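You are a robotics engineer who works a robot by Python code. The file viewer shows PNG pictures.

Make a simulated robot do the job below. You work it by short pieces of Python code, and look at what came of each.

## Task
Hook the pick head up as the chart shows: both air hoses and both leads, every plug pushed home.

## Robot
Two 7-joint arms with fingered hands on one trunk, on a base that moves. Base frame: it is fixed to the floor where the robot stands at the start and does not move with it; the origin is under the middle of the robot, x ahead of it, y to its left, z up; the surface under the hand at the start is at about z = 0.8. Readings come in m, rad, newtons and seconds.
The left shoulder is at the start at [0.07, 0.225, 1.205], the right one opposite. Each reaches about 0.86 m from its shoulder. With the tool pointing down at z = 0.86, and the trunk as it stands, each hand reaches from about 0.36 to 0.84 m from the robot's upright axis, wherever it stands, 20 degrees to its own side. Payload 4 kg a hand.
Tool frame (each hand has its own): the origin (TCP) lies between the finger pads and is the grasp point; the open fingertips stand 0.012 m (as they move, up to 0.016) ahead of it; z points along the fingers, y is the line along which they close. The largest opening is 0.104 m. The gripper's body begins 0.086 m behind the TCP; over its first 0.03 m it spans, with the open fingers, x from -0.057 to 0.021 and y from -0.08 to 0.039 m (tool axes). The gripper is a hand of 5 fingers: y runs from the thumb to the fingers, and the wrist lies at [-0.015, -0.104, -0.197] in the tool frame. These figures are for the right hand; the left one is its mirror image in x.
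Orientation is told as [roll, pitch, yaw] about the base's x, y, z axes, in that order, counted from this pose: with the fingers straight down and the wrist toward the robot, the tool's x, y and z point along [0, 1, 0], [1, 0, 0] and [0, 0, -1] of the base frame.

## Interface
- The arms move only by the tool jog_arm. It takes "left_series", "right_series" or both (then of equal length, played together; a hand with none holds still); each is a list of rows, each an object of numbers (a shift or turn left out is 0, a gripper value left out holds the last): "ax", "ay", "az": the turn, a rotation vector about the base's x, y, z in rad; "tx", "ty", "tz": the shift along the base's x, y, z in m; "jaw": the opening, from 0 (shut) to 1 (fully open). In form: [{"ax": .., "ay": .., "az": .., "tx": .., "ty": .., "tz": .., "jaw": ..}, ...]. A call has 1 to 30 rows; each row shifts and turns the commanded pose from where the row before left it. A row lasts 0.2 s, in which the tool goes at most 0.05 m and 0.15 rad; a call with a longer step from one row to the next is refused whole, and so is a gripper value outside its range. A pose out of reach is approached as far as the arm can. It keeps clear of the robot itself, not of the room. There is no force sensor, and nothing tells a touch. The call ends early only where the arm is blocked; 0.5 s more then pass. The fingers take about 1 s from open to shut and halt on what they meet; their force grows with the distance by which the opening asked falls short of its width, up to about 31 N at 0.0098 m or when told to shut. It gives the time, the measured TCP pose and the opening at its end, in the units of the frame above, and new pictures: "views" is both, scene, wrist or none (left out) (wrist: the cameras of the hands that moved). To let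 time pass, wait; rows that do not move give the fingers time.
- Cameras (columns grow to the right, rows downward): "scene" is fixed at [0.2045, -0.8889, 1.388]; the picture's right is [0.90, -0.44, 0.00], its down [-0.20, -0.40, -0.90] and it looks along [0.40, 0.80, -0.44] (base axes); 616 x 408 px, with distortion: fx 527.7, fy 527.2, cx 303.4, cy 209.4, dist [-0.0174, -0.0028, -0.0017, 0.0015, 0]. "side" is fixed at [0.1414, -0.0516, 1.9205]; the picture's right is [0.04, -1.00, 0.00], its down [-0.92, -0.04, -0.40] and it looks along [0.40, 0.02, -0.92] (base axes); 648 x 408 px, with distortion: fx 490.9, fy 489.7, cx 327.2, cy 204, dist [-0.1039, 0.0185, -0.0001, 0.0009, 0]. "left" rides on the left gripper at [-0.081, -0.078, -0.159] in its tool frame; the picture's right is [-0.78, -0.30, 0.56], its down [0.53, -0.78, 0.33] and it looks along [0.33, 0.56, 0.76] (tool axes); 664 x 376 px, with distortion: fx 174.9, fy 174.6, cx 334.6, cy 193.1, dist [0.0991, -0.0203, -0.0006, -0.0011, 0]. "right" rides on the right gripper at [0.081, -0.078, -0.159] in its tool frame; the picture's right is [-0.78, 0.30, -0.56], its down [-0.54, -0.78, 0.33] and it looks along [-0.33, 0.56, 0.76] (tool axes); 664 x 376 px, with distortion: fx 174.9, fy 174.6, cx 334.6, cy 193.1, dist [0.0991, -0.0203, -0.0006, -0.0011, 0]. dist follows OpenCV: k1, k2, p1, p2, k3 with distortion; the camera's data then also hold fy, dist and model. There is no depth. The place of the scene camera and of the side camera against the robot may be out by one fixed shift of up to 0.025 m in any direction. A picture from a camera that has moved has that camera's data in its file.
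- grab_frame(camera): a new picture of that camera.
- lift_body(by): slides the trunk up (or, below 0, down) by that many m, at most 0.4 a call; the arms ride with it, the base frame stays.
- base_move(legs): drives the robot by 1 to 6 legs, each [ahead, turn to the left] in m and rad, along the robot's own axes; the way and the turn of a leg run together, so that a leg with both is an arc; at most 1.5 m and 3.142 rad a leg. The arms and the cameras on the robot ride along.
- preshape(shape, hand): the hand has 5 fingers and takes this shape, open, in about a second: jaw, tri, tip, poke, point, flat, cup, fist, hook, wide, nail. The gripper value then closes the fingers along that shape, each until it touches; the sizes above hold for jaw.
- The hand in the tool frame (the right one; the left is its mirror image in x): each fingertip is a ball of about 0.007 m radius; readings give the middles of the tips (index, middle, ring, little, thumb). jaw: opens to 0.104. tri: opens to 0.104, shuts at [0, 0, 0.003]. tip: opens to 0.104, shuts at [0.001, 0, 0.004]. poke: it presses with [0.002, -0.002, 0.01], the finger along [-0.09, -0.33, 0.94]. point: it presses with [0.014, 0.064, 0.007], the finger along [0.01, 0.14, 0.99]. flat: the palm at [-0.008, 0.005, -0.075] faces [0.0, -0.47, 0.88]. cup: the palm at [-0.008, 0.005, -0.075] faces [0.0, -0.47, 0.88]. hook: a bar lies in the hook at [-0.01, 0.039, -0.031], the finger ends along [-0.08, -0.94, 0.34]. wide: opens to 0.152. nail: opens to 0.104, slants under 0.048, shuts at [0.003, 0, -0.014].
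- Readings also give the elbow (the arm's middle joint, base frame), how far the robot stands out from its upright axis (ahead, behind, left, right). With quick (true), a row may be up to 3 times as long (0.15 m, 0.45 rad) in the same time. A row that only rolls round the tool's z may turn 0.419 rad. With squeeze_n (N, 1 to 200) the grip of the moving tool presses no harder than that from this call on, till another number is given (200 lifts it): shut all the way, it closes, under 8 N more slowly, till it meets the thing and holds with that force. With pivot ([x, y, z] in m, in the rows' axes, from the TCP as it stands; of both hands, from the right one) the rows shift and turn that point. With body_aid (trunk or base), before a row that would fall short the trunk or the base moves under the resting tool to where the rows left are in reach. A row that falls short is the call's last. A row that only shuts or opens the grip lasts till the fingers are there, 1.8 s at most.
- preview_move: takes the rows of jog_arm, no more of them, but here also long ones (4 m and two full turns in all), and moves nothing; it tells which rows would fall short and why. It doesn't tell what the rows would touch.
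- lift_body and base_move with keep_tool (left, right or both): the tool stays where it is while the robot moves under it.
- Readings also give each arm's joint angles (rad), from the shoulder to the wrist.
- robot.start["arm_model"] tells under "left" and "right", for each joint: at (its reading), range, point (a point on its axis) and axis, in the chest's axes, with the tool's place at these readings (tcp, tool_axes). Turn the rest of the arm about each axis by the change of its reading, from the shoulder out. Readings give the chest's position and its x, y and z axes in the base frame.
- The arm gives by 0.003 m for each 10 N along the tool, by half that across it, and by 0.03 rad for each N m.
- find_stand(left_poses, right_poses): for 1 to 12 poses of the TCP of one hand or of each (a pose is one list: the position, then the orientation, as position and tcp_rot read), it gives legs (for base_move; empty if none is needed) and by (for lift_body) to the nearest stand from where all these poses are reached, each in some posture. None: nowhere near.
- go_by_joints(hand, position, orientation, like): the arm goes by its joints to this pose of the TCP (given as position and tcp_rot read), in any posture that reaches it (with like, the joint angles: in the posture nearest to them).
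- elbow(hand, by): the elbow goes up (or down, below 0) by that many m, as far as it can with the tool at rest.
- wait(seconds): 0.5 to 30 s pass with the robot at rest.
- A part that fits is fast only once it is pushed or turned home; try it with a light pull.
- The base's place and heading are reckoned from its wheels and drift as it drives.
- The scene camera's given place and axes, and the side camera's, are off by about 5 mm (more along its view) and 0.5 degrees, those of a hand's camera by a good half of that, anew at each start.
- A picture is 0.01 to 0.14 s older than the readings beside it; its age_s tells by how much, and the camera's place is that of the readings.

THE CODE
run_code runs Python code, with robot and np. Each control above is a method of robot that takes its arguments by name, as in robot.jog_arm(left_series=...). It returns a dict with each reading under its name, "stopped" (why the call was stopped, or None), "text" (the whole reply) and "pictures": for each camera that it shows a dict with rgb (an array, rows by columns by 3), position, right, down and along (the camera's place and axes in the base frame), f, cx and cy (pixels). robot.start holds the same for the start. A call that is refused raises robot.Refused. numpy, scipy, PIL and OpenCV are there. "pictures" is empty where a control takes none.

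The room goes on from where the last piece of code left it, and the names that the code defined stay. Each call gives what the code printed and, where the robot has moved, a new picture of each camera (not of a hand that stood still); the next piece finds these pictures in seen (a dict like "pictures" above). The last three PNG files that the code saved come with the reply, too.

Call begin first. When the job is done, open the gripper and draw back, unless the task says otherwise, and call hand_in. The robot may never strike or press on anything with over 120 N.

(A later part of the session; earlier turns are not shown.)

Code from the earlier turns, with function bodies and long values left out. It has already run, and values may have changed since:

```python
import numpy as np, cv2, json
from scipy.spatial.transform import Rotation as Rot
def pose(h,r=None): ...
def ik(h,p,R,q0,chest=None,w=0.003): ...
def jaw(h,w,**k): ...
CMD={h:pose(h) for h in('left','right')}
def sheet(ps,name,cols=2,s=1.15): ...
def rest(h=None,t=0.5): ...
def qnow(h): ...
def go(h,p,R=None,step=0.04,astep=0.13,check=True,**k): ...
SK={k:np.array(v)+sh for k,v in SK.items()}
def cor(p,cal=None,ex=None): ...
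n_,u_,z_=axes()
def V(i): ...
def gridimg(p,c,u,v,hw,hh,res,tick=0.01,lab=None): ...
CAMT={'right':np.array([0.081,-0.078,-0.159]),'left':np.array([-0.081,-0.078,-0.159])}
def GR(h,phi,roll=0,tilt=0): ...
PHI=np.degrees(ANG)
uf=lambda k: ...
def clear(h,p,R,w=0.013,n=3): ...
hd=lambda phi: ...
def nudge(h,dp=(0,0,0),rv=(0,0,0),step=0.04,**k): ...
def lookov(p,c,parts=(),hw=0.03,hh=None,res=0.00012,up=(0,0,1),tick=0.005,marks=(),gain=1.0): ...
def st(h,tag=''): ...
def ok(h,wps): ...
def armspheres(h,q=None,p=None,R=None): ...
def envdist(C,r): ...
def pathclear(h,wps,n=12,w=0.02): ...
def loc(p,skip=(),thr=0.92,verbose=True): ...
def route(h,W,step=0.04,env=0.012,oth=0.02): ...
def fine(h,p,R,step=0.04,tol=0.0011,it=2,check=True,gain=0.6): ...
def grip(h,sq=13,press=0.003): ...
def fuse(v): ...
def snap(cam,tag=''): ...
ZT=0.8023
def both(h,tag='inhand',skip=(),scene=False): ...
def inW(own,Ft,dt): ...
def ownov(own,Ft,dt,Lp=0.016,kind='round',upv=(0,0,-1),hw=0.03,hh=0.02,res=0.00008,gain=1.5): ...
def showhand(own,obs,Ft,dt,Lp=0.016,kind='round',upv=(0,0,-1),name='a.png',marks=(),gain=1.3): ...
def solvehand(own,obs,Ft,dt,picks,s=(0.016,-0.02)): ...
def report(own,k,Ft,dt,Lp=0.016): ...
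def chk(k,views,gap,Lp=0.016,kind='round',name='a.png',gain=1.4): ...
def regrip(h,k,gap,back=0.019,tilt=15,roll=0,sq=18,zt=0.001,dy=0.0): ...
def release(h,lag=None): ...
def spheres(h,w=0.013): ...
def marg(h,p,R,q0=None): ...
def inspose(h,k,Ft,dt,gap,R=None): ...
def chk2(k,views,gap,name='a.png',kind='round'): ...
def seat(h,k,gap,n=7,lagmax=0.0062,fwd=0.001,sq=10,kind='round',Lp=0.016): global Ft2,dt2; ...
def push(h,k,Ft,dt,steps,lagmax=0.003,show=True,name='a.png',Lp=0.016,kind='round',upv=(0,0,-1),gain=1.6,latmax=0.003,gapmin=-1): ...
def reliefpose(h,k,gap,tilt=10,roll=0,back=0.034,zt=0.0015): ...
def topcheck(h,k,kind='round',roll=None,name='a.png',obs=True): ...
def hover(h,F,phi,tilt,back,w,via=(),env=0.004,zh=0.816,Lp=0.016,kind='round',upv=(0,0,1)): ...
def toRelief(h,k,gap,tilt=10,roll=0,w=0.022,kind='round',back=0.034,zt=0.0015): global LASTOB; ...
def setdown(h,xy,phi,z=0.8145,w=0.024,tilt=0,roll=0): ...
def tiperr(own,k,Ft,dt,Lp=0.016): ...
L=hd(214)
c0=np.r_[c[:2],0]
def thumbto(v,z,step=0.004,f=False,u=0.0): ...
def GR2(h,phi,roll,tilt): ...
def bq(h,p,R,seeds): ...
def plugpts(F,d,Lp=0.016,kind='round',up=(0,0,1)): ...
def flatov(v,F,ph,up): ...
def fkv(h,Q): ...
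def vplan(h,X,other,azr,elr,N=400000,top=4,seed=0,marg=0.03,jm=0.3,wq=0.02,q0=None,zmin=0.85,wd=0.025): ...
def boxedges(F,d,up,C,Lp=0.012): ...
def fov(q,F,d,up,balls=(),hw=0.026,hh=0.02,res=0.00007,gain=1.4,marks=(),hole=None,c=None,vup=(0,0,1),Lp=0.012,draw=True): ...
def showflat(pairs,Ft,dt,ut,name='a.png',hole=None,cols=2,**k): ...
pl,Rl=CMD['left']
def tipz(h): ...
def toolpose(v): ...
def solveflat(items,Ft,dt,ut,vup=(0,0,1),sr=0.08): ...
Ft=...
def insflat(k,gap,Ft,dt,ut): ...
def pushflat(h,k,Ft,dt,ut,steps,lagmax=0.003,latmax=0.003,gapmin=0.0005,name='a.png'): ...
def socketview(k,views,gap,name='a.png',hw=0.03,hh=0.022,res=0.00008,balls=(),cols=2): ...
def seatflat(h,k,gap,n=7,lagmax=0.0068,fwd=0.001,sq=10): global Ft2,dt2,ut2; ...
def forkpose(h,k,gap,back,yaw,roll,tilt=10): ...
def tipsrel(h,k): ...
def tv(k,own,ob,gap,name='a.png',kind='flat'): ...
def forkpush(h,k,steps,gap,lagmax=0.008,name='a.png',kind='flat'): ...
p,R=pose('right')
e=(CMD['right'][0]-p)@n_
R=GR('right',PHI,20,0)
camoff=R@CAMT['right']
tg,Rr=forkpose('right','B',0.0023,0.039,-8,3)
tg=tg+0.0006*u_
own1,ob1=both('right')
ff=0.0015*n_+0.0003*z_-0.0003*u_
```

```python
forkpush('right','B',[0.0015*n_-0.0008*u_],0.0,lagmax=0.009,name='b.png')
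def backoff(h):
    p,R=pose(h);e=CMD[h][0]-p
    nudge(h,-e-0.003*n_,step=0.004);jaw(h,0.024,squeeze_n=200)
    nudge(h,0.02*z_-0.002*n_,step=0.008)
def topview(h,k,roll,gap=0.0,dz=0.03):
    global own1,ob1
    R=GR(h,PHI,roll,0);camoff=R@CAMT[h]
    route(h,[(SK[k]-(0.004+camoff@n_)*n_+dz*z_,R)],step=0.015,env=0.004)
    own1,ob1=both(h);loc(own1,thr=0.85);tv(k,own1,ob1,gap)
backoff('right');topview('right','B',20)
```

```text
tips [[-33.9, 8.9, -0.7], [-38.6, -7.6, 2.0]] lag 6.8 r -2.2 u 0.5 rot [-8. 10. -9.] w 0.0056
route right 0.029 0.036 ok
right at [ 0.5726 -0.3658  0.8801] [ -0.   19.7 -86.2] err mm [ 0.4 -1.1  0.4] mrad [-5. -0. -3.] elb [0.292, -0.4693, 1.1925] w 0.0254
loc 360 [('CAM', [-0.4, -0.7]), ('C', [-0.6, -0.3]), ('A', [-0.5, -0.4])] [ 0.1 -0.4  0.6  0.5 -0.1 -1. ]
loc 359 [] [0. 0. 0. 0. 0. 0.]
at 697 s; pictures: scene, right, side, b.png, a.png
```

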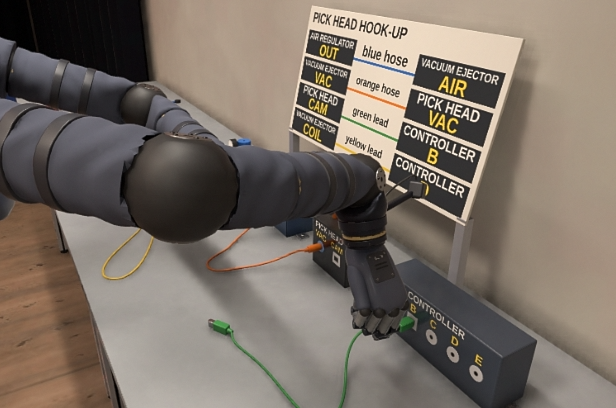

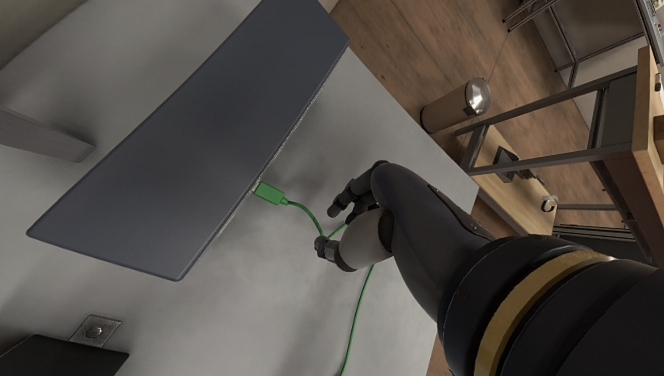

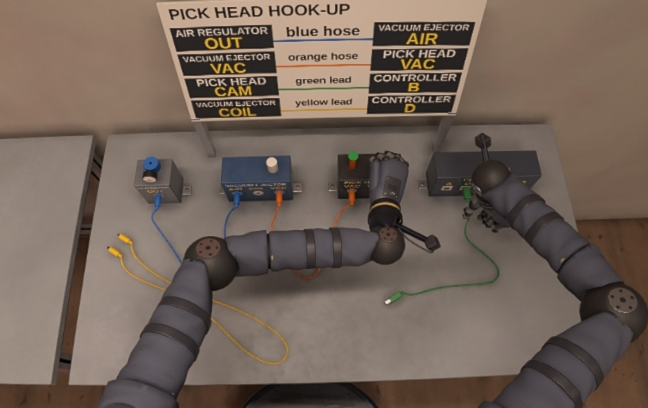

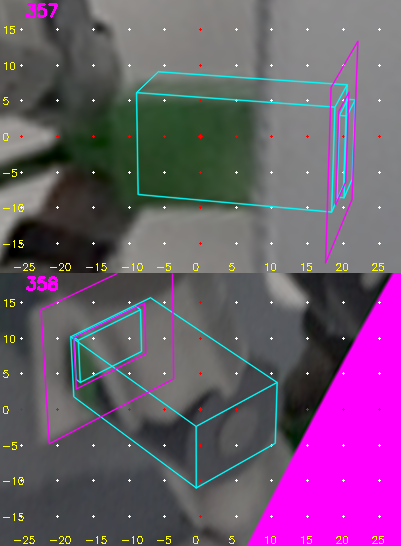

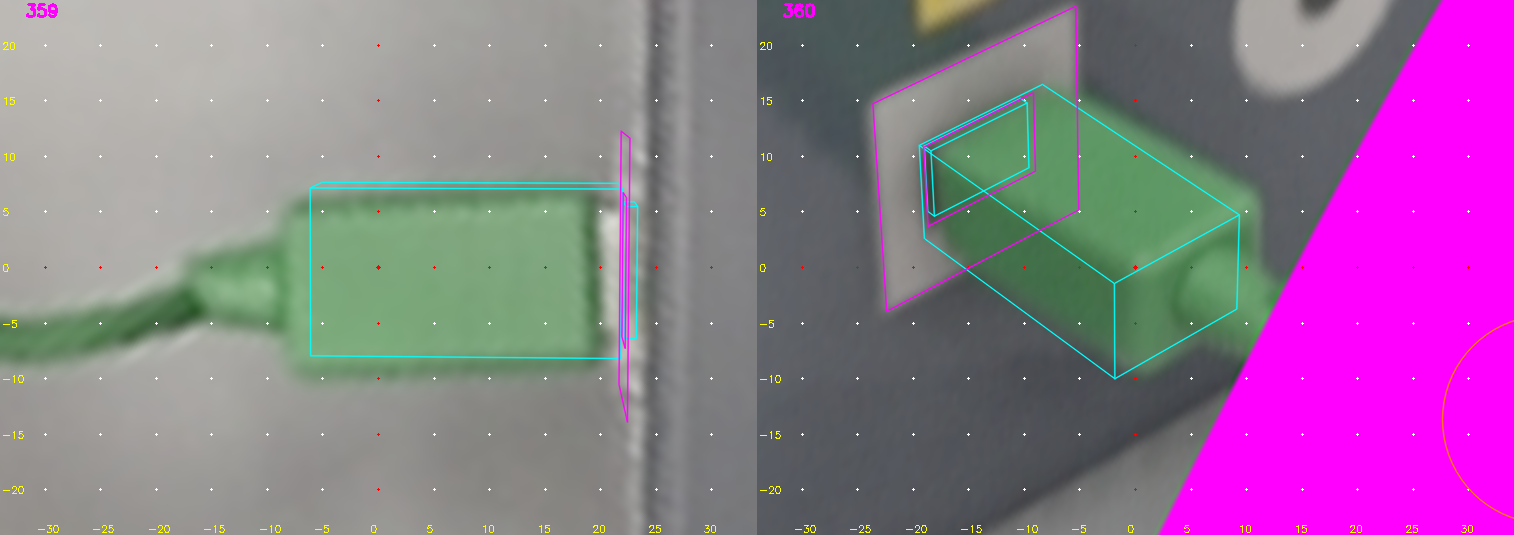

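```python
def servopush(h,k,gap,n=12,lagmax=0.007,ref=(0,0),fw=0.0013,g=0.6,wig=(),name='a.png',kind='flat'):
    ims=[];wig=list(wig);loaded=False;i=0;off=np.zeros(2)
    def state():
        o=snap(h,'push');p,R=o['tcp'];T_=p+o['tips'][[0,4]]@R.T-SK[k];m=T_.mean(0);e=CMD[h][0]-p
        return o,T_,np.array([m@u_,m[2]]),e
    o,T_,m,e=state()
    while i<n:
        i+=1;lag=e@n_
        if lag>lagmax:loaded=True
        if loaded:
            if not wig:break
            off=np.array(wig.pop(0))/1000
        c=np.clip((np.array(ref)+off-m)*g,-0.0013,0.0013);f_=fw if lag<lagmax-0.0005 else 0
        nudge(h,f_*n_+c[0]*u_+c[1]*z_,step=0.003)
        o,T_,m,e=state()
        print('%d idx %.1f th %.1f mid r %.1f z %.1f | lag %.1f r %.1f u %.1f spread %.1f'%(o['id'],T_[0]@n_*1000,T_[1]@n_*1000,m[0]*1000,m[1]*1000,e@n_*1000,e@u_*1000,e[2]*1000,np.linalg.norm(T_[0]-T_[1])*1000))
        q=cor(o)
        ims.append(fov(q,SK[k]-gap*n_,n_,z_,c=SK[k]-0.026*n_,hole=k,hw=0.026,hh=0.018,res=0.00013,gain=2.0,Lp=max(gap,0.001),vup=-u_) if kind=='flat' else lookov(q,SK[k]-0.026*n_,plugpts(SK[k]-gap*n_,n_,max(gap,0.002)),0.026,0.018,0.00013,gain=1.6,up=-u_,marks=[SK[k]]))
    sheet(ims[-16:],name,min(4,len(ims)),1)
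tg,Rr=forkpose('right','B',0.002,0.039,-12,6);tg=tg+0.001*u_
route('right',[(tg+0.025*z_,Rr)],step=0.015,env=0.004)
fine('right',tg,Rr,step=0.008)
jaw('right',0.003,squeeze_n=200)
servopush('right','B',0.0,n=22,lagmax=0.0068,wig=[(-1,0),(-1,0),(0,1.2),(0,1.2),(0,-1.2),(0,-1.2),(0,0)])
```

```text
route right 0.029 0.046 ok
right at [ 0.6174 -0.3636  0.8776] [ 10.1   5.5 -97. ] err mm [1.4 0.1 0.1] mrad [-7.  0.  0.] elb [0.3326, -0.4246, 1.1907] w 0.0254
right fine [ 0.6154 -0.3652  0.8539] err [-0.6 -1.5  1.4] [ 3.  1. -2.] elb [0.3291, -0.4218, 1.1768]
362 idx -40.6 th -42.5 mid r 1.6 z -0.9 | lag 1.1 r -0.5 u -0.1 spread 14.0
363 idx -39.9 th -42.6 mid r 1.7 z 0.0 | lag 2.2 r -1.4 u 0.0 spread 14.1
364 idx -38.8 th -40.5 mid r -0.7 z -0.3 | lag 1.4 r 0.0 u -0.3 spread 16.2
365 idx -37.3 th -37.4 mid r 0.2 z -0.7 | lag 0.7 r -0.2 u -0.4 spread 18.2
366 idx -36.5 th -36.6 mid r -1.6 z 0.8 | lag 1.2 r 1.5 u -1.4 spread 18.2
367 idx -36.0 th -36.1 mid r 0.8 z 0.8 | lag 2.0 r 0.1 u -1.9 spread 18.2
368 idx -34.9 th -34.0 mid r 0.1 z 0.4 | lag 2.2 r 0.3 u -2.6 spread 18.1
369 idx -34.8 th -35.8 mid r 1.4 z -1.4 | lag 3.1 r -0.4 u -0.9 spread 18.3
370 idx -34.9 th -35.8 mid r 1.7 z -0.0 | lag 4.4 r -1.1 u -1.3 spread 17.6
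371 idx -33.8 th -34.7 mid r 1.7 z -0.3 | lag 4.6 r -2.1 u -1.0 spread 17.6
372 idx -32.6 th -33.5 mid r 1.0 z -0.5 | lag 4.8 r -2.0 u -0.7 spread 18.3
373 idx -32.6 th -33.5 mid r 1.0 z -0.1 | lag 6.0 r -2.6 u -0.8 spread 18.3
374 idx -32.6 th -34.3 mid r 0.3 z -0.6 | lag 7.3 r -2.5 u 0.1 spread 18.4
375 idx -32.6 th -33.0 mid r 0.3 z -1.2 | lag 6.1 r -2.5 u 0.4 spread 17.0
376 idx -32.4 th -32.9 mid r 0.4 z -1.8 | lag 7.3 r -3.2 u 1.0 spread 17.7
377 idx -32.5 th -33.1 mid r -0.3 z -1.0 | lag 7.5 r -2.5 u 1.6 spread 18.2
378 idx -31.9 th -32.2 mid r -1.0 z 0.1 | lag 6.9 r -2.2 u 1.8 spread 19.4
379 idx -31.9 th -32.2 mid r -1.1 z 0.2 | lag 6.9 r -1.6 u 0.9 spread 19.4
380 idx -31.8 th -32.1 mid r -0.6 z 0.1 | lag 6.8 r -1.4 u 0.2 spread 19.4
381 idx -31.7 th -32.1 mid r -0.6 z 0.0 | lag 6.7 r -1.0 u 0.2 spread 19.4
at 713 s; pictures: scene, right, side, a.png
```

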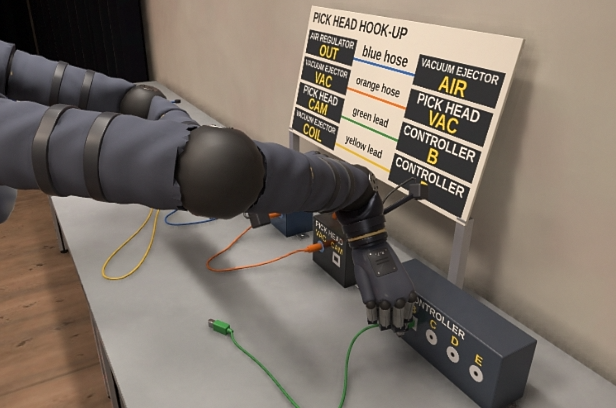

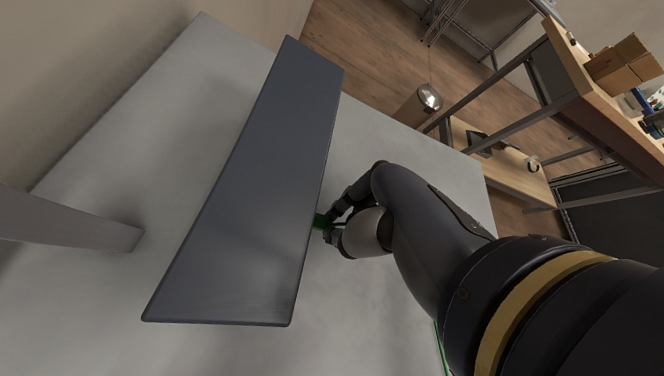

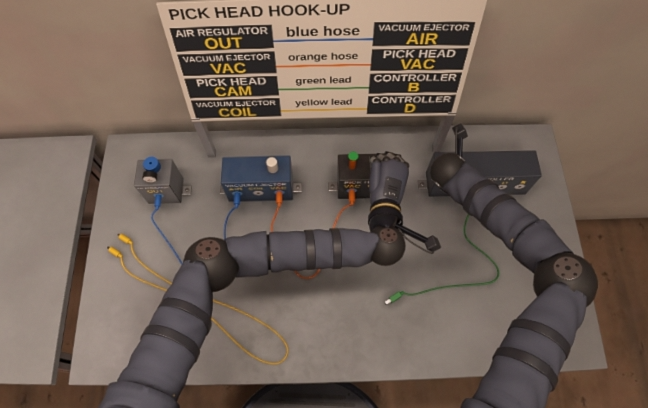

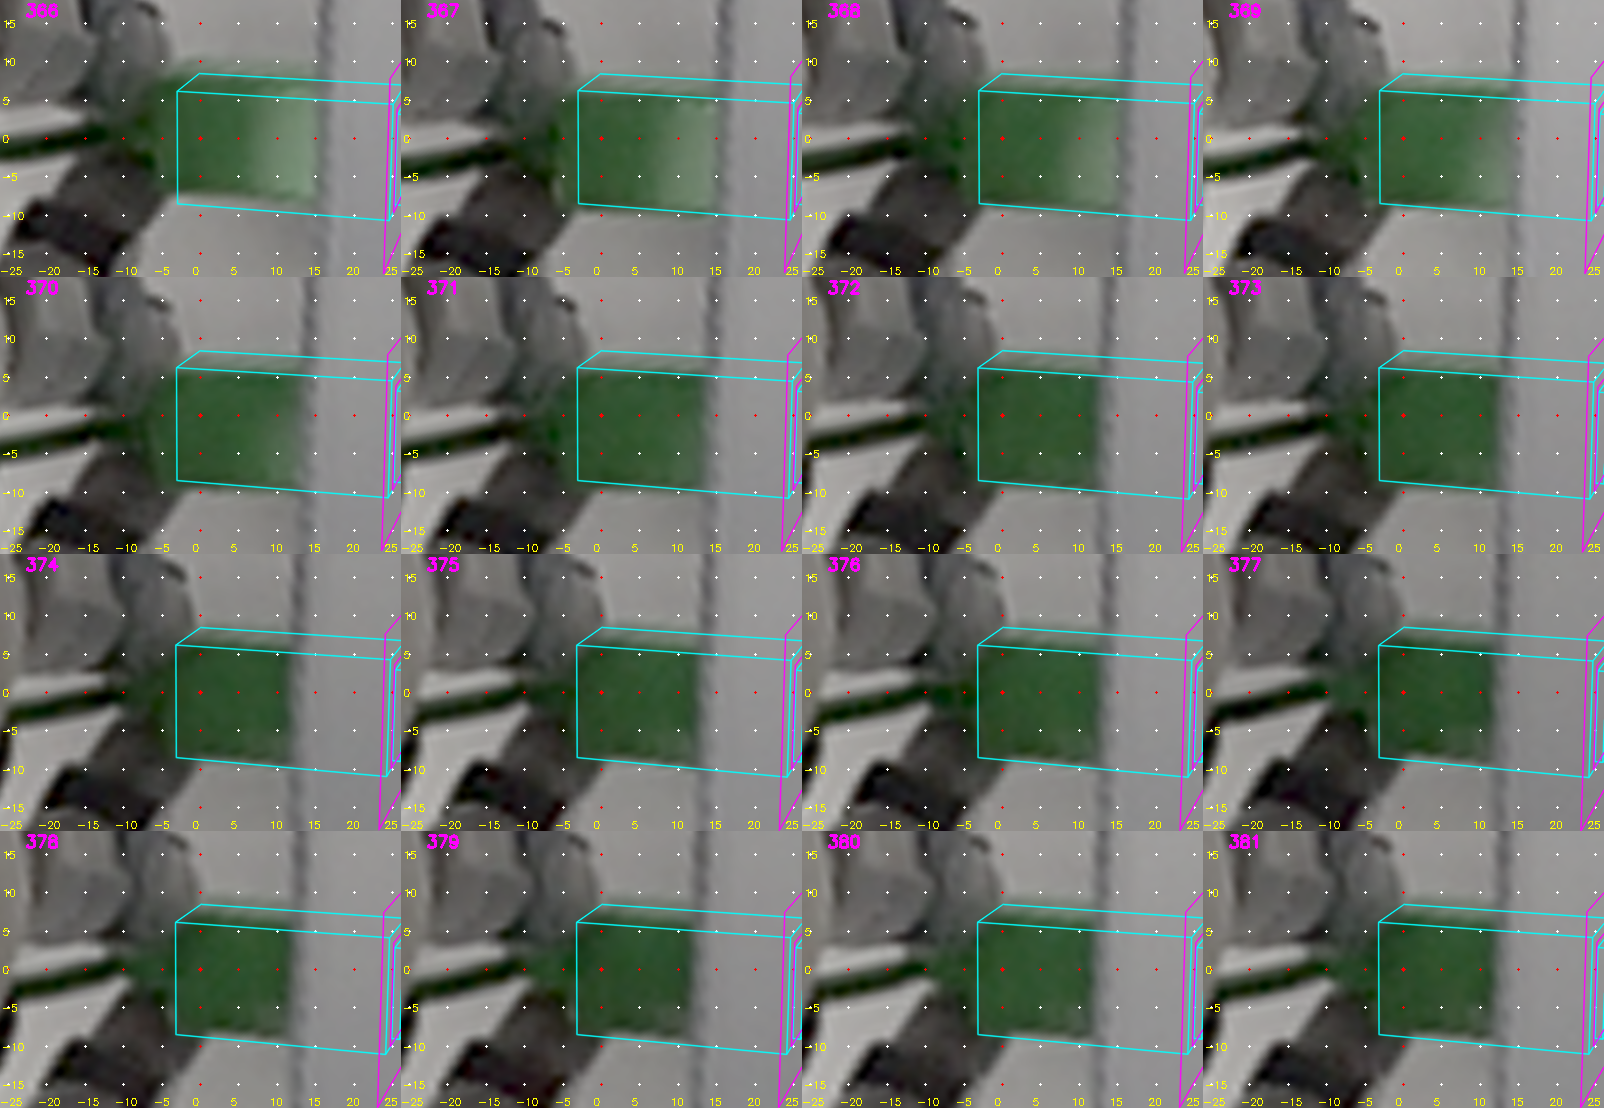

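```python
backoff('right');topview('right','B',20)
```

```text
route right 0.023 0.042 ok
right at [ 0.5693 -0.3653  0.8792] [ -0.1  20.1 -86.3] err mm [-2.9 -0.6 -0.5] mrad [ 1.  2. -4.] elb [0.2874, -0.473, 1.1938] w 0.0248
loc 383 [('CAM', [0.9, 1.2]), ('A', [0.2, 1.3])] [-0.6  0.4 -0.5  0.8  1.2  0.3]
loc 382 [] [0. 0. 0. 0. 0. 0.]
at 719 s; pictures: scene, right, side, a.png
```

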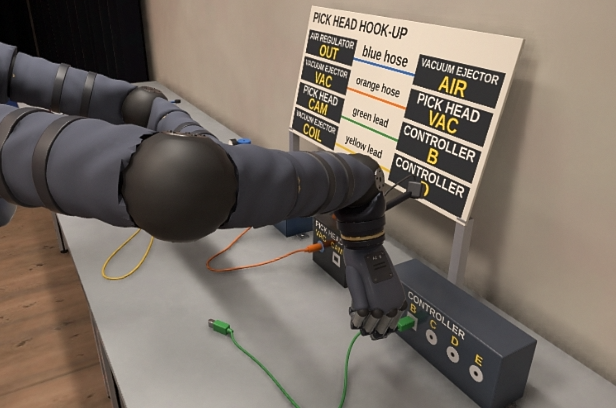

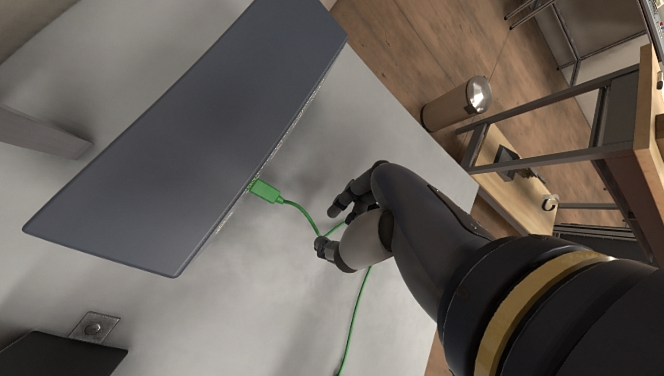

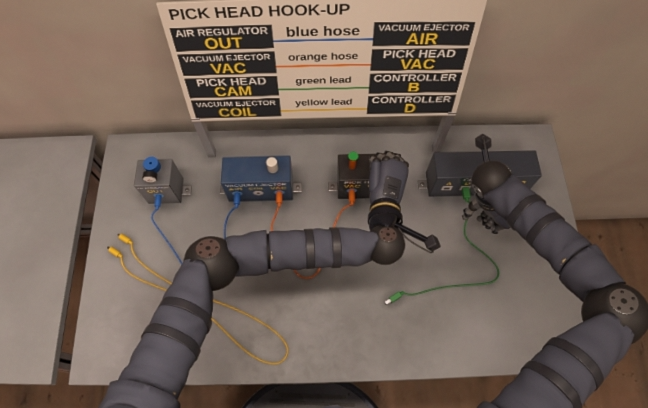

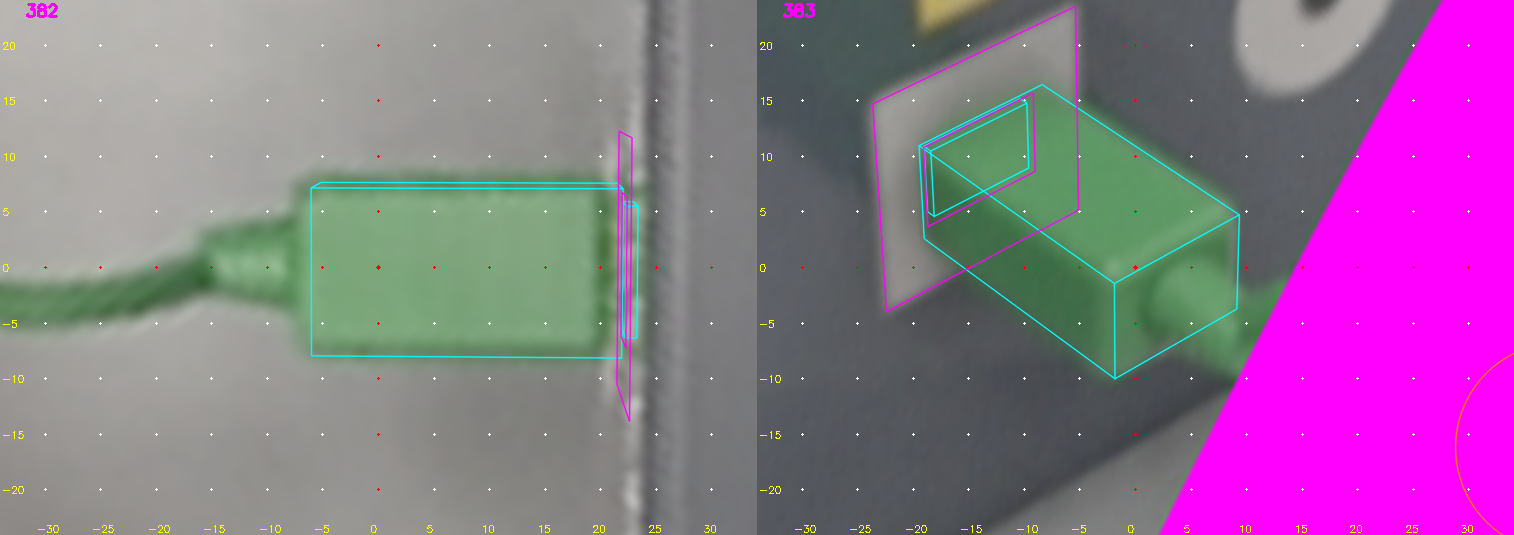

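```python
Rb=GR2('right',PHI,84,32);pb=SK['CAM']-Rb@Ft
qb,e=ik('right',pb,Rb,np.array([0.83,1.18,-1.3,1.58,2.1,-0.6,1.86]));print(qb.round(2),e)
Rk=GR2('right',124,-4,32);pk=np.array([0.396,-0.195,0.813]);qk,e=ik('right',pk,Rk,np.array([0.974,1.154,-1.592,1.887,1.836,-0.279,-0.093]));print(qk.round(2),e)
Rf=forkpose('right','CAM',0.002,0.039,-12,6);qf,e=ik('right',Rf[0],Rf[1],np.array([1.48,0.682,-1.937,1.326,1.058,-1.477,2.494]));print(qf.round(2),e)
oth=np.r_[armspheres('right',qb),armspheres('right',qf)]
vpA=vplan('left',SK['CAM']-0.015*n_,oth,(110,150),(25,60))
s_=snap('side');sheet([gridimg(V(s_['id']),[0.50,-0.25,0.81],-np.array([0,1.,0]),[1.,0,0],0.22,0.2,0.0006,0.05)],'a.png',1,1)
```

```text
[ 1.01  0.84 -1.44  1.43  1.87 -0.53  2.21] 5.9021169234547765e-05
[ 0.85  1.26 -1.51  1.92  2.04 -0.38 -0.4 ] 7.693600448128875e-05
[ 1.44  0.27 -1.84  1.27  1.19 -1.69  2.81] 2.2779178697749337e-05
0 [ 0.714 -0.008  0.932] [ 15. -47. -37.] dist 0.206 az 129 el 34 uv 590 180 [ 0.84  0.35 -1.1   1.4  -0.46 -0.43  1.18]
1 [0.705 0.    0.931] [ 10. -43. -36.] dist 0.226 az 127 el 36 uv 562 179 [ 0.93  0.42 -1.21  1.45 -0.22 -0.46  1.12]
2 [0.567 0.067 0.879] [-10. -27.  19.] dist 0.260 az 148 el 34 uv 595 142 [ 0.9   0.47 -1.45  1.9  -0.17 -1.57  1.74]
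3 [ 0.452 -0.21   0.91 ] [ 102.   69. -149.] dist 0.203 az 138 el 27 uv 599 85 [ 1.32  0.22 -1.91  1.69 -2.32  0.19  0.9 ]
at 719 s; pictures: a.png
```

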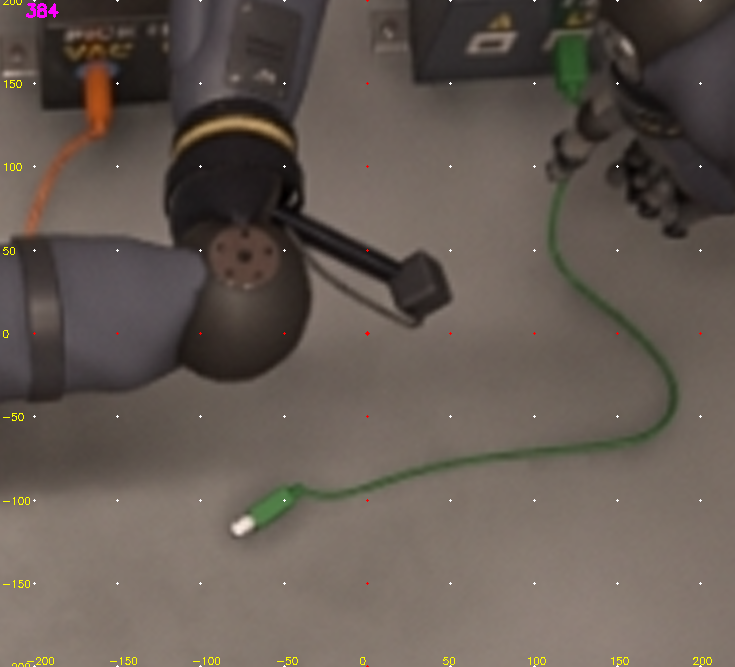

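```python
Pl,Rl2,_=vpA[1]
route('left',[(pl+[-0.01,0.02,0.04],Rl),([0.66,0.03,1.0],Rl2),(Pl+[-0.01,0.005,0.012],Rl2)],env=0.015)
ph=124.;Fg=c0+0.0137*hd(124)+0.0197*L+(ZT+0.0078)*z_
Rp=GR2('right',ph,-4,32);tg=Fg-0.017*hd(ph)-0.0038*Rp[:,2]
jaw('right',0.028)
W=[([0.53,-0.34,0.92],GR2('right',30,15,10)),([0.45,-0.26,0.90],GR2('right',80,5,25)),(tg+0.05*z_,Rp)]
route('right',W,step=0.03);print(qnow('right'))
fine('right',tg+0.02*z_,Rp,step=0.01);rest();a1=snap('right','green');loc(a1)
sheet([fov(V(a1['id']),Fg,hd(ph),hd(ph+90),c=Fg-0.008*hd(ph))],'a.png',1,1)
```

```text
route left 0.041 0.094 ok
left at [ 0.6301 -0.1313  1.0171] [ 23.1 -36.4 -21.1] err mm [-0.  -0.1 -1.3] mrad [ 4. -0. -1.] elb [0.3839, 0.1859, 1.107] w 0.0217
left at [0.663  0.0328 0.9984] [ 10.2 -42.6 -35.5] err mm [ 3.   2.8 -1.6] mrad [ 5. -1.  4.] elb [0.3299, 0.4071, 1.107] w 0.0217
left at [0.6992 0.0055 0.9436] [ 10.4 -42.6 -35.4] err mm [3.8 0.3 0.9] mrad [ 7. -2.  9.] elb [0.3396, 0.3632, 1.0668] w 0.0217
route right 0.05 0.202 ok
right at [ 0.5257 -0.343   0.9186] [ 10.1  14.9 -60.2] err mm [-4.3 -3.  -1.4] mrad [-1. -2. -4.] elb [0.2271, -0.5176, 1.2104] w 0.0282
right at [ 0.4488 -0.2617  0.9012] [ 24.7   5.  -10.3] err mm [-1.2 -1.7  1.2] mrad [-5.  2. -4.] elb [0.1432, -0.5461, 1.1916] w 0.0282
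right at [ 0.3948 -0.1972  0.8649] [31.9 -3.6 33.7] err mm [-2.7 -0.7  1.6] mrad [-6.  6. -6.] elb [0.1686, -0.539, 1.1732] w 0.0282
[ 1.342  1.309 -1.96   2.021  2.142 -0.342 -0.372]
right fine [ 0.3972 -0.1961  0.8349] err [-0.3  0.4  1.6] [ 0. -5. -4.] elb [0.1781, -0.5338, 1.1578]
loc 385 [('COIL', [0.2, 2.0]), ('CAM', [0.0, 1.3]), ('A', [-0.0, 0.7])] [-0.1 -0.1 -0.5 -2.9  2.1  0.2]
at 731 s; pictures: scene, right, left, side, a.png
```

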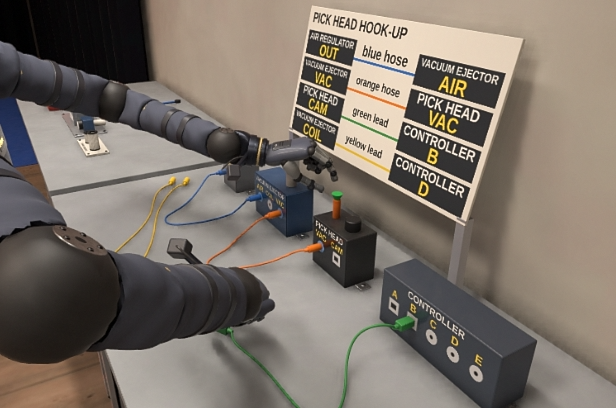

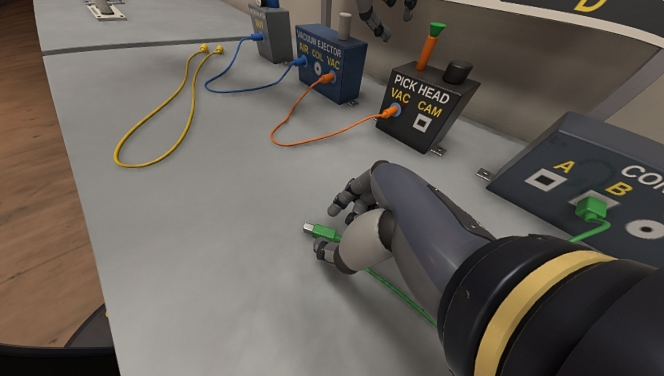

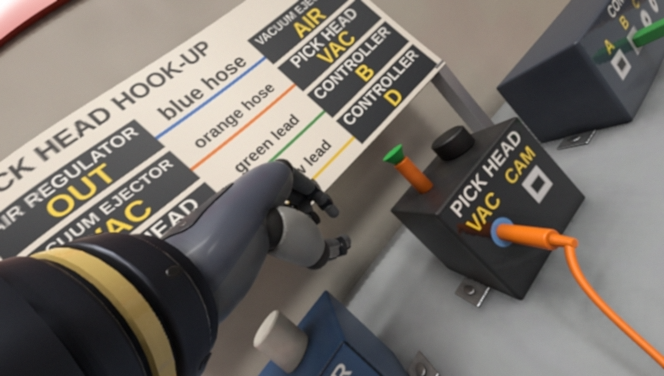

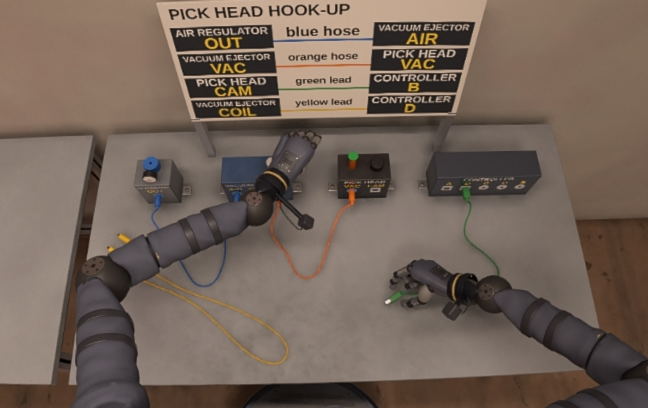

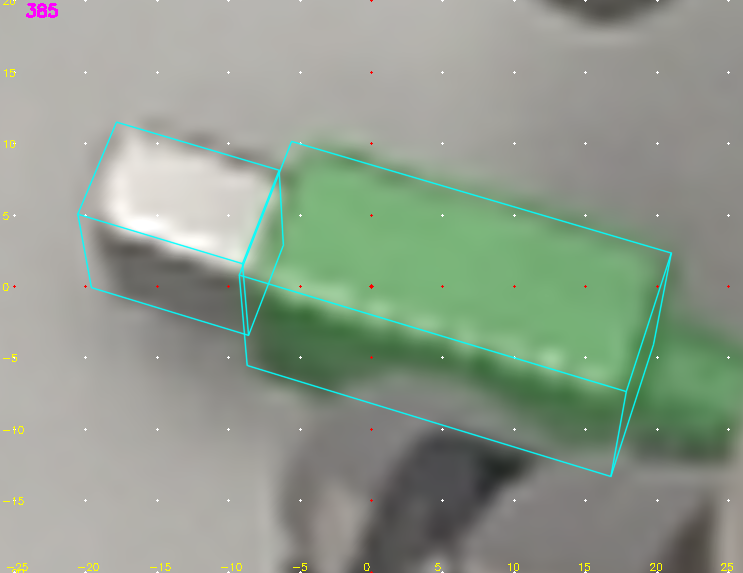

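```python
tg=tg-0.0005*hd(ph)+0.0003*z_
fine('right',tg,Rp,step=0.006);print(tipz('right'))
if tipz('right').min()>0.0093: nudge('right',[0,0,-0.001]);print(tipz('right'))
jaw('right',0,squeeze_n=4);st('right','4N');jaw('right',0,squeeze_n=6);st('right','6N');print(tipz('right'))
a=snap('right','green');loc(a)
p,Rr=toolpose(a);Ft=Rr.T@(Fg-p);dt=Rr.T@hd(ph);ut=Rr.T@hd(ph+90);print(Ft,dt,ut)
nudge('right',0.008*z_,step=0.004);nudge('right',0.03*z_,step=0.008);a2=snap('right','green')
W=[([0.44,-0.20,0.865],GR2('right',85,10,32)),([0.50,-0.19,0.87],GR2('right',45,42,32)),([0.575,-0.165,0.865],GR2('right',PHI,84,32))]
de,do=pathclear('right',W);print(de,do,ok('right',W));assert do>0.02 and de>0.003
for p_,R_ in W:
    go('right',p_,R_,step=0.02,astep=0.1,quiet=True);st('right');print(qnow('right'))
own1,ob1=both('right')
showflat([(a,None),(a2,None),(own1,None),(own1,ob1)],Ft,dt,ut,res=0.00008)
```

```text
right fine [ 0.3981 -0.1977  0.8141] err [ 0.4 -0.7  0.5] [-1. -2.  7.] elb [0.1827, -0.5272, 1.146]
[0.0099 0.008 ]
4N right w 0.0101 tips [[1.0, 10.0, 4.0], [-9.1, -3.9, -49.3], [-0.2, -14.6, 3.9]] tcp [ 0.3978 -0.1968  0.8142] [31.9 -4.1 34.4]
6N right w 0.0078 tips [[1.0, 10.0, 4.0], [-9.0, -4.4, -52.4], [-0.1, -13.5, 3.4]] tcp [ 0.3978 -0.1968  0.8143] [31.9 -4.1 34.4]
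[0.0098 0.0081]
loc 386 [('COIL', [1.0, 0.9]), ('CAM', [0.6, 0.5]), ('A', [0.2, 0.2])] [-0.5  0.1 -0.1 -1.2  0.2  0.5]
[ 0.0147 -0.0001  0.0135] [0.8492 0.0078 0.5281] [ 0.0436 -0.9975 -0.0554]
0.024 0.186 ok
 right w 0.0067 tips [[1.0, 10.0, 4.0], [-9.0, -4.4, -52.4], [0.7, -13.9, 4.0]] tcp [ 0.4419 -0.2011  0.8665] [32.1 10.1 -4.9]
[ 1.283  1.265 -1.848  2.14   0.771 -0.538  1.571]
 right w 0.0062 tips [[1.3, 10.7, 5.5], [-9.0, -4.4, -52.4], [1.3, -13.9, 3.0]] tcp [ 0.5002 -0.1907  0.8709] [ 32.   42.3 -44.5]
[ 1.328  1.079 -1.752  1.902  1.288 -0.801  2.037]
 right w 0.0063 tips [[1.0, 10.2, 5.3], [-8.6, -4.4, -52.5], [0.0, -13.2, 3.0]] tcp [ 0.5765 -0.1659  0.8658] [ 32.3  84.2 -85.9]
[ 1.054  0.993 -1.564  1.634  1.859 -0.428  2.276]
loc 389 [('CAM', [0.0, 0.7]), ('A', [-0.8, 0.6])] [-0.3  0.5 -0.4 -0.9 -0.1 -0.7]
at 745 s; pictures: scene, right, side, a.png
```

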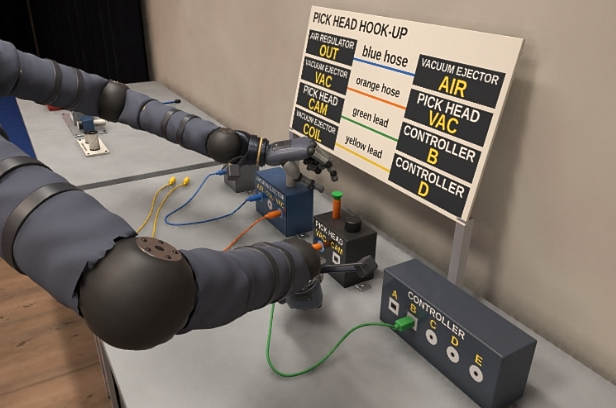

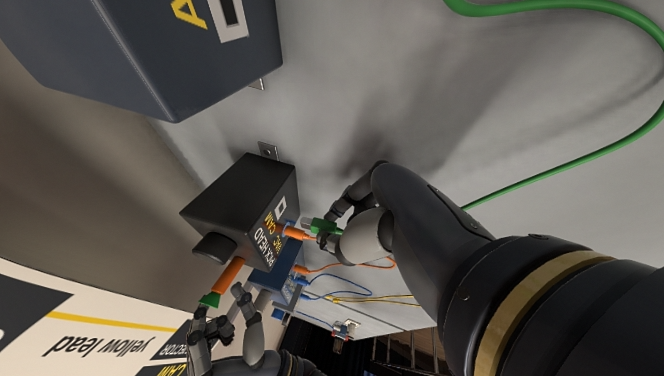

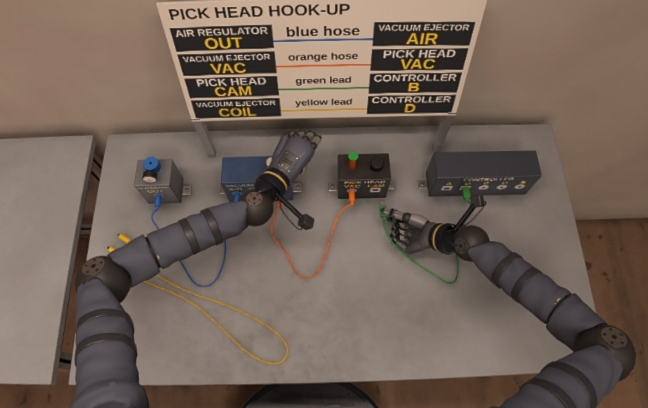

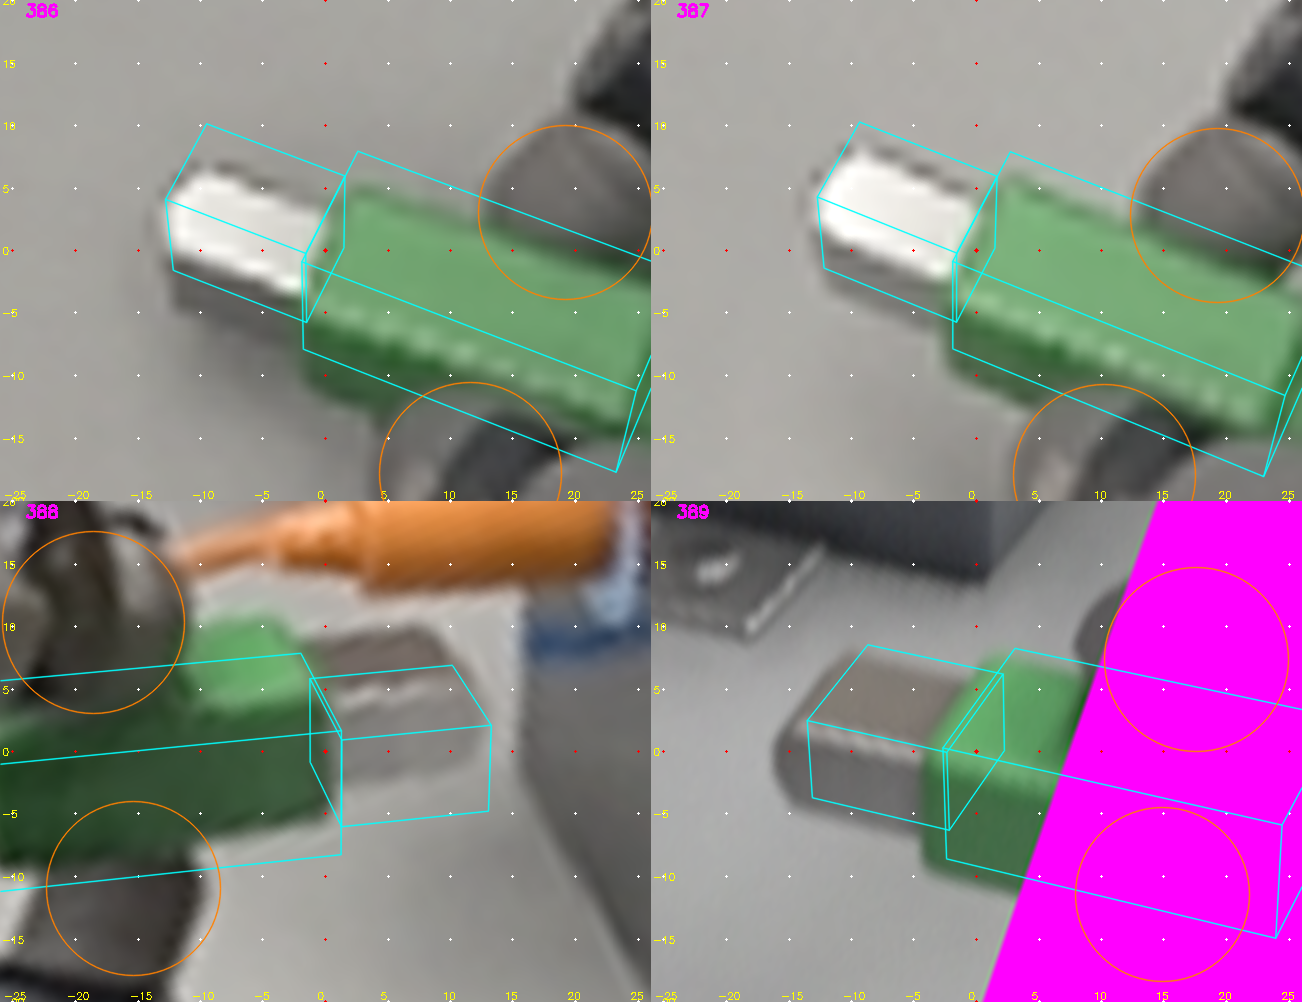

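```python
Ft,dt,ut=solveflat([(own1,None,[('p',1,1,3,9.4),('p',-1,1,5,4.0),('p',-1,-1,5,-2.2),('b',-1,-1,-20,-8.4),('b',-1,-1,-2,-5.4),('b',1,1,-6,10.4),('sh',-1,0,0.6,-2),('tip',-1,0,12.5,2)]),
 (own1,ob1,[('p',1,1,-13,1.5),('p',1,1,-5,-0.4),('p',-1,1,-8,8),('p',1,-1,-12,-4.8),('p',1,-1,-5,-6.4),('b',1,-1,2,-10.6),('b',1,1,3,-1.8),('b',-1,1,4,7.7),('sh',1,0,-4,-5)])],Ft,dt,ut)
p_,R_=insflat('CAM',0.021,Ft,dt,ut);print(Ft,dt,ut,np.degrees(Rot.from_matrix(R_@Rb.T).as_rotvec()),clear('right',p_+0.021*n_,R_,0.012,3),ok('right',[(p_,R_),(p_+0.02*n_,R_)]))
go('right',p_,R_,step=0.012)
own1,ob1=both('right');report(own1,'CAM',Ft,dt,0.012)
showflat([(own1,None),(own1,ob1)],Ft,dt,ut,hole='CAM')
```

```text
dF [-1.5 -1.9  2.8] roll,pitch,yaw [ 0.3 -1.7  1.4] res [-0.1  0.5 -0.2  0.2 -0.2 -0.2 -0.3  0.2 -0.2 -0.2  0.1 -0.   0.1  0.   0.   0.3 -0.1]
[ 0.0132 -0.002   0.0163] [ 0.8372 -0.0233  0.5463] [ 0.0218 -0.9969 -0.0759] [ 1.5688  1.338  -1.2421] [(10.7, 'ph', 'th'), (10.8, 'table', 'idx3'), (36.7, 'ctl', 'cam')] ok
right at [ 0.6023 -0.1527  0.8487] [  17.6   85.6 -101.6] err mm [ 0.2 -1.1 -0.2] mrad [ 2. -3.  1.] elb [0.2641, -0.4685, 1.0951] w 0.0063
loc 391 [('A', [-0.8, 0.5])] [-0.1 -0.  -0.1  0.3  0.1 -0.6]
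tip rel socket (along,right,up) mm [-9.4  0.6 -0.2] dir (right,up) deg [-0.   0.2] shoulder gap 21.4
at 746 s; pictures: scene, right, side, a.png
```

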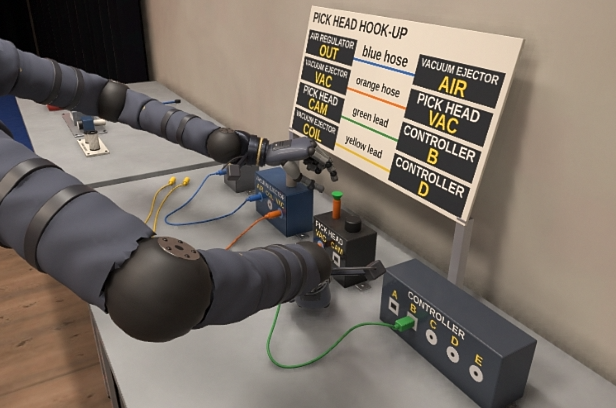

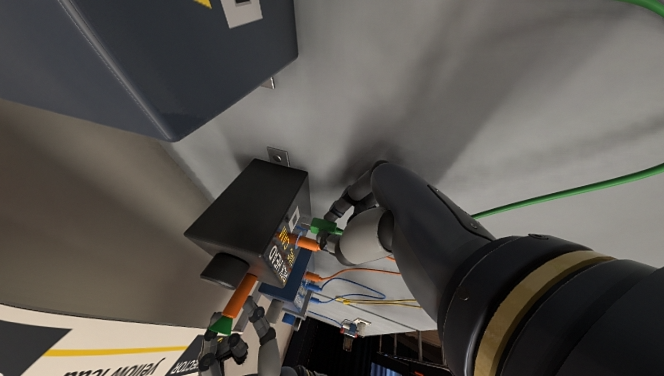

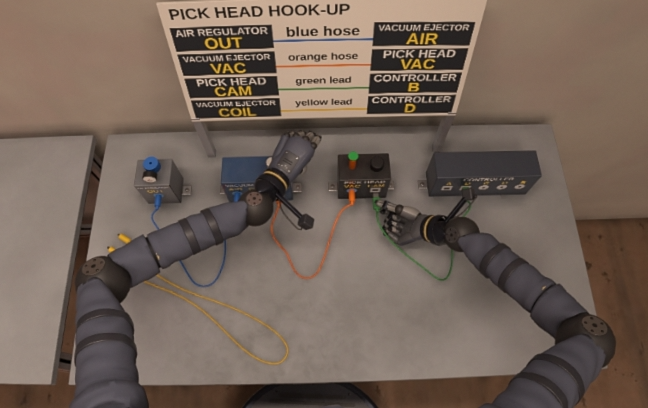

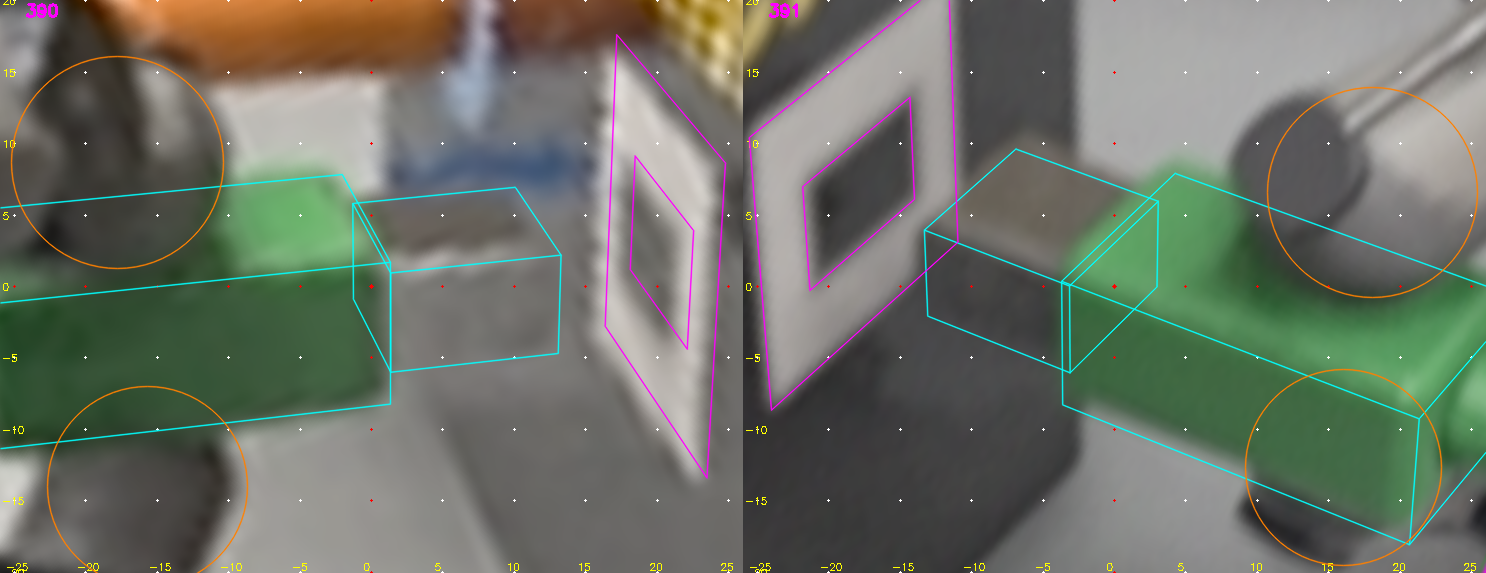

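```python
Rr=own1['tcp'][1];Ft=Ft+Rr.T@(0.0006*u_+0.0005*z_)
nudge('right',0.007*n_-0.0012*u_-0.0003*z_,step=0.004)
own1,ob1=both('right');LASTOB=ob1;report(own1,'CAM',Ft,dt,0.012)
showflat([(own1,None),(own1,ob1)],Ft,dt,ut,hole='CAM')
```

```text
loc 393 [('A', [-0.7, 0.5])] [-0.1 -0.  -0.1  0.3  0.1 -0.6]
tip rel socket (along,right,up) mm [-0.8  0.6 -0. ] dir (right,up) deg [-0.   0.2] shoulder gap 12.8
at 747 s; pictures: scene, right, side, a.png
```

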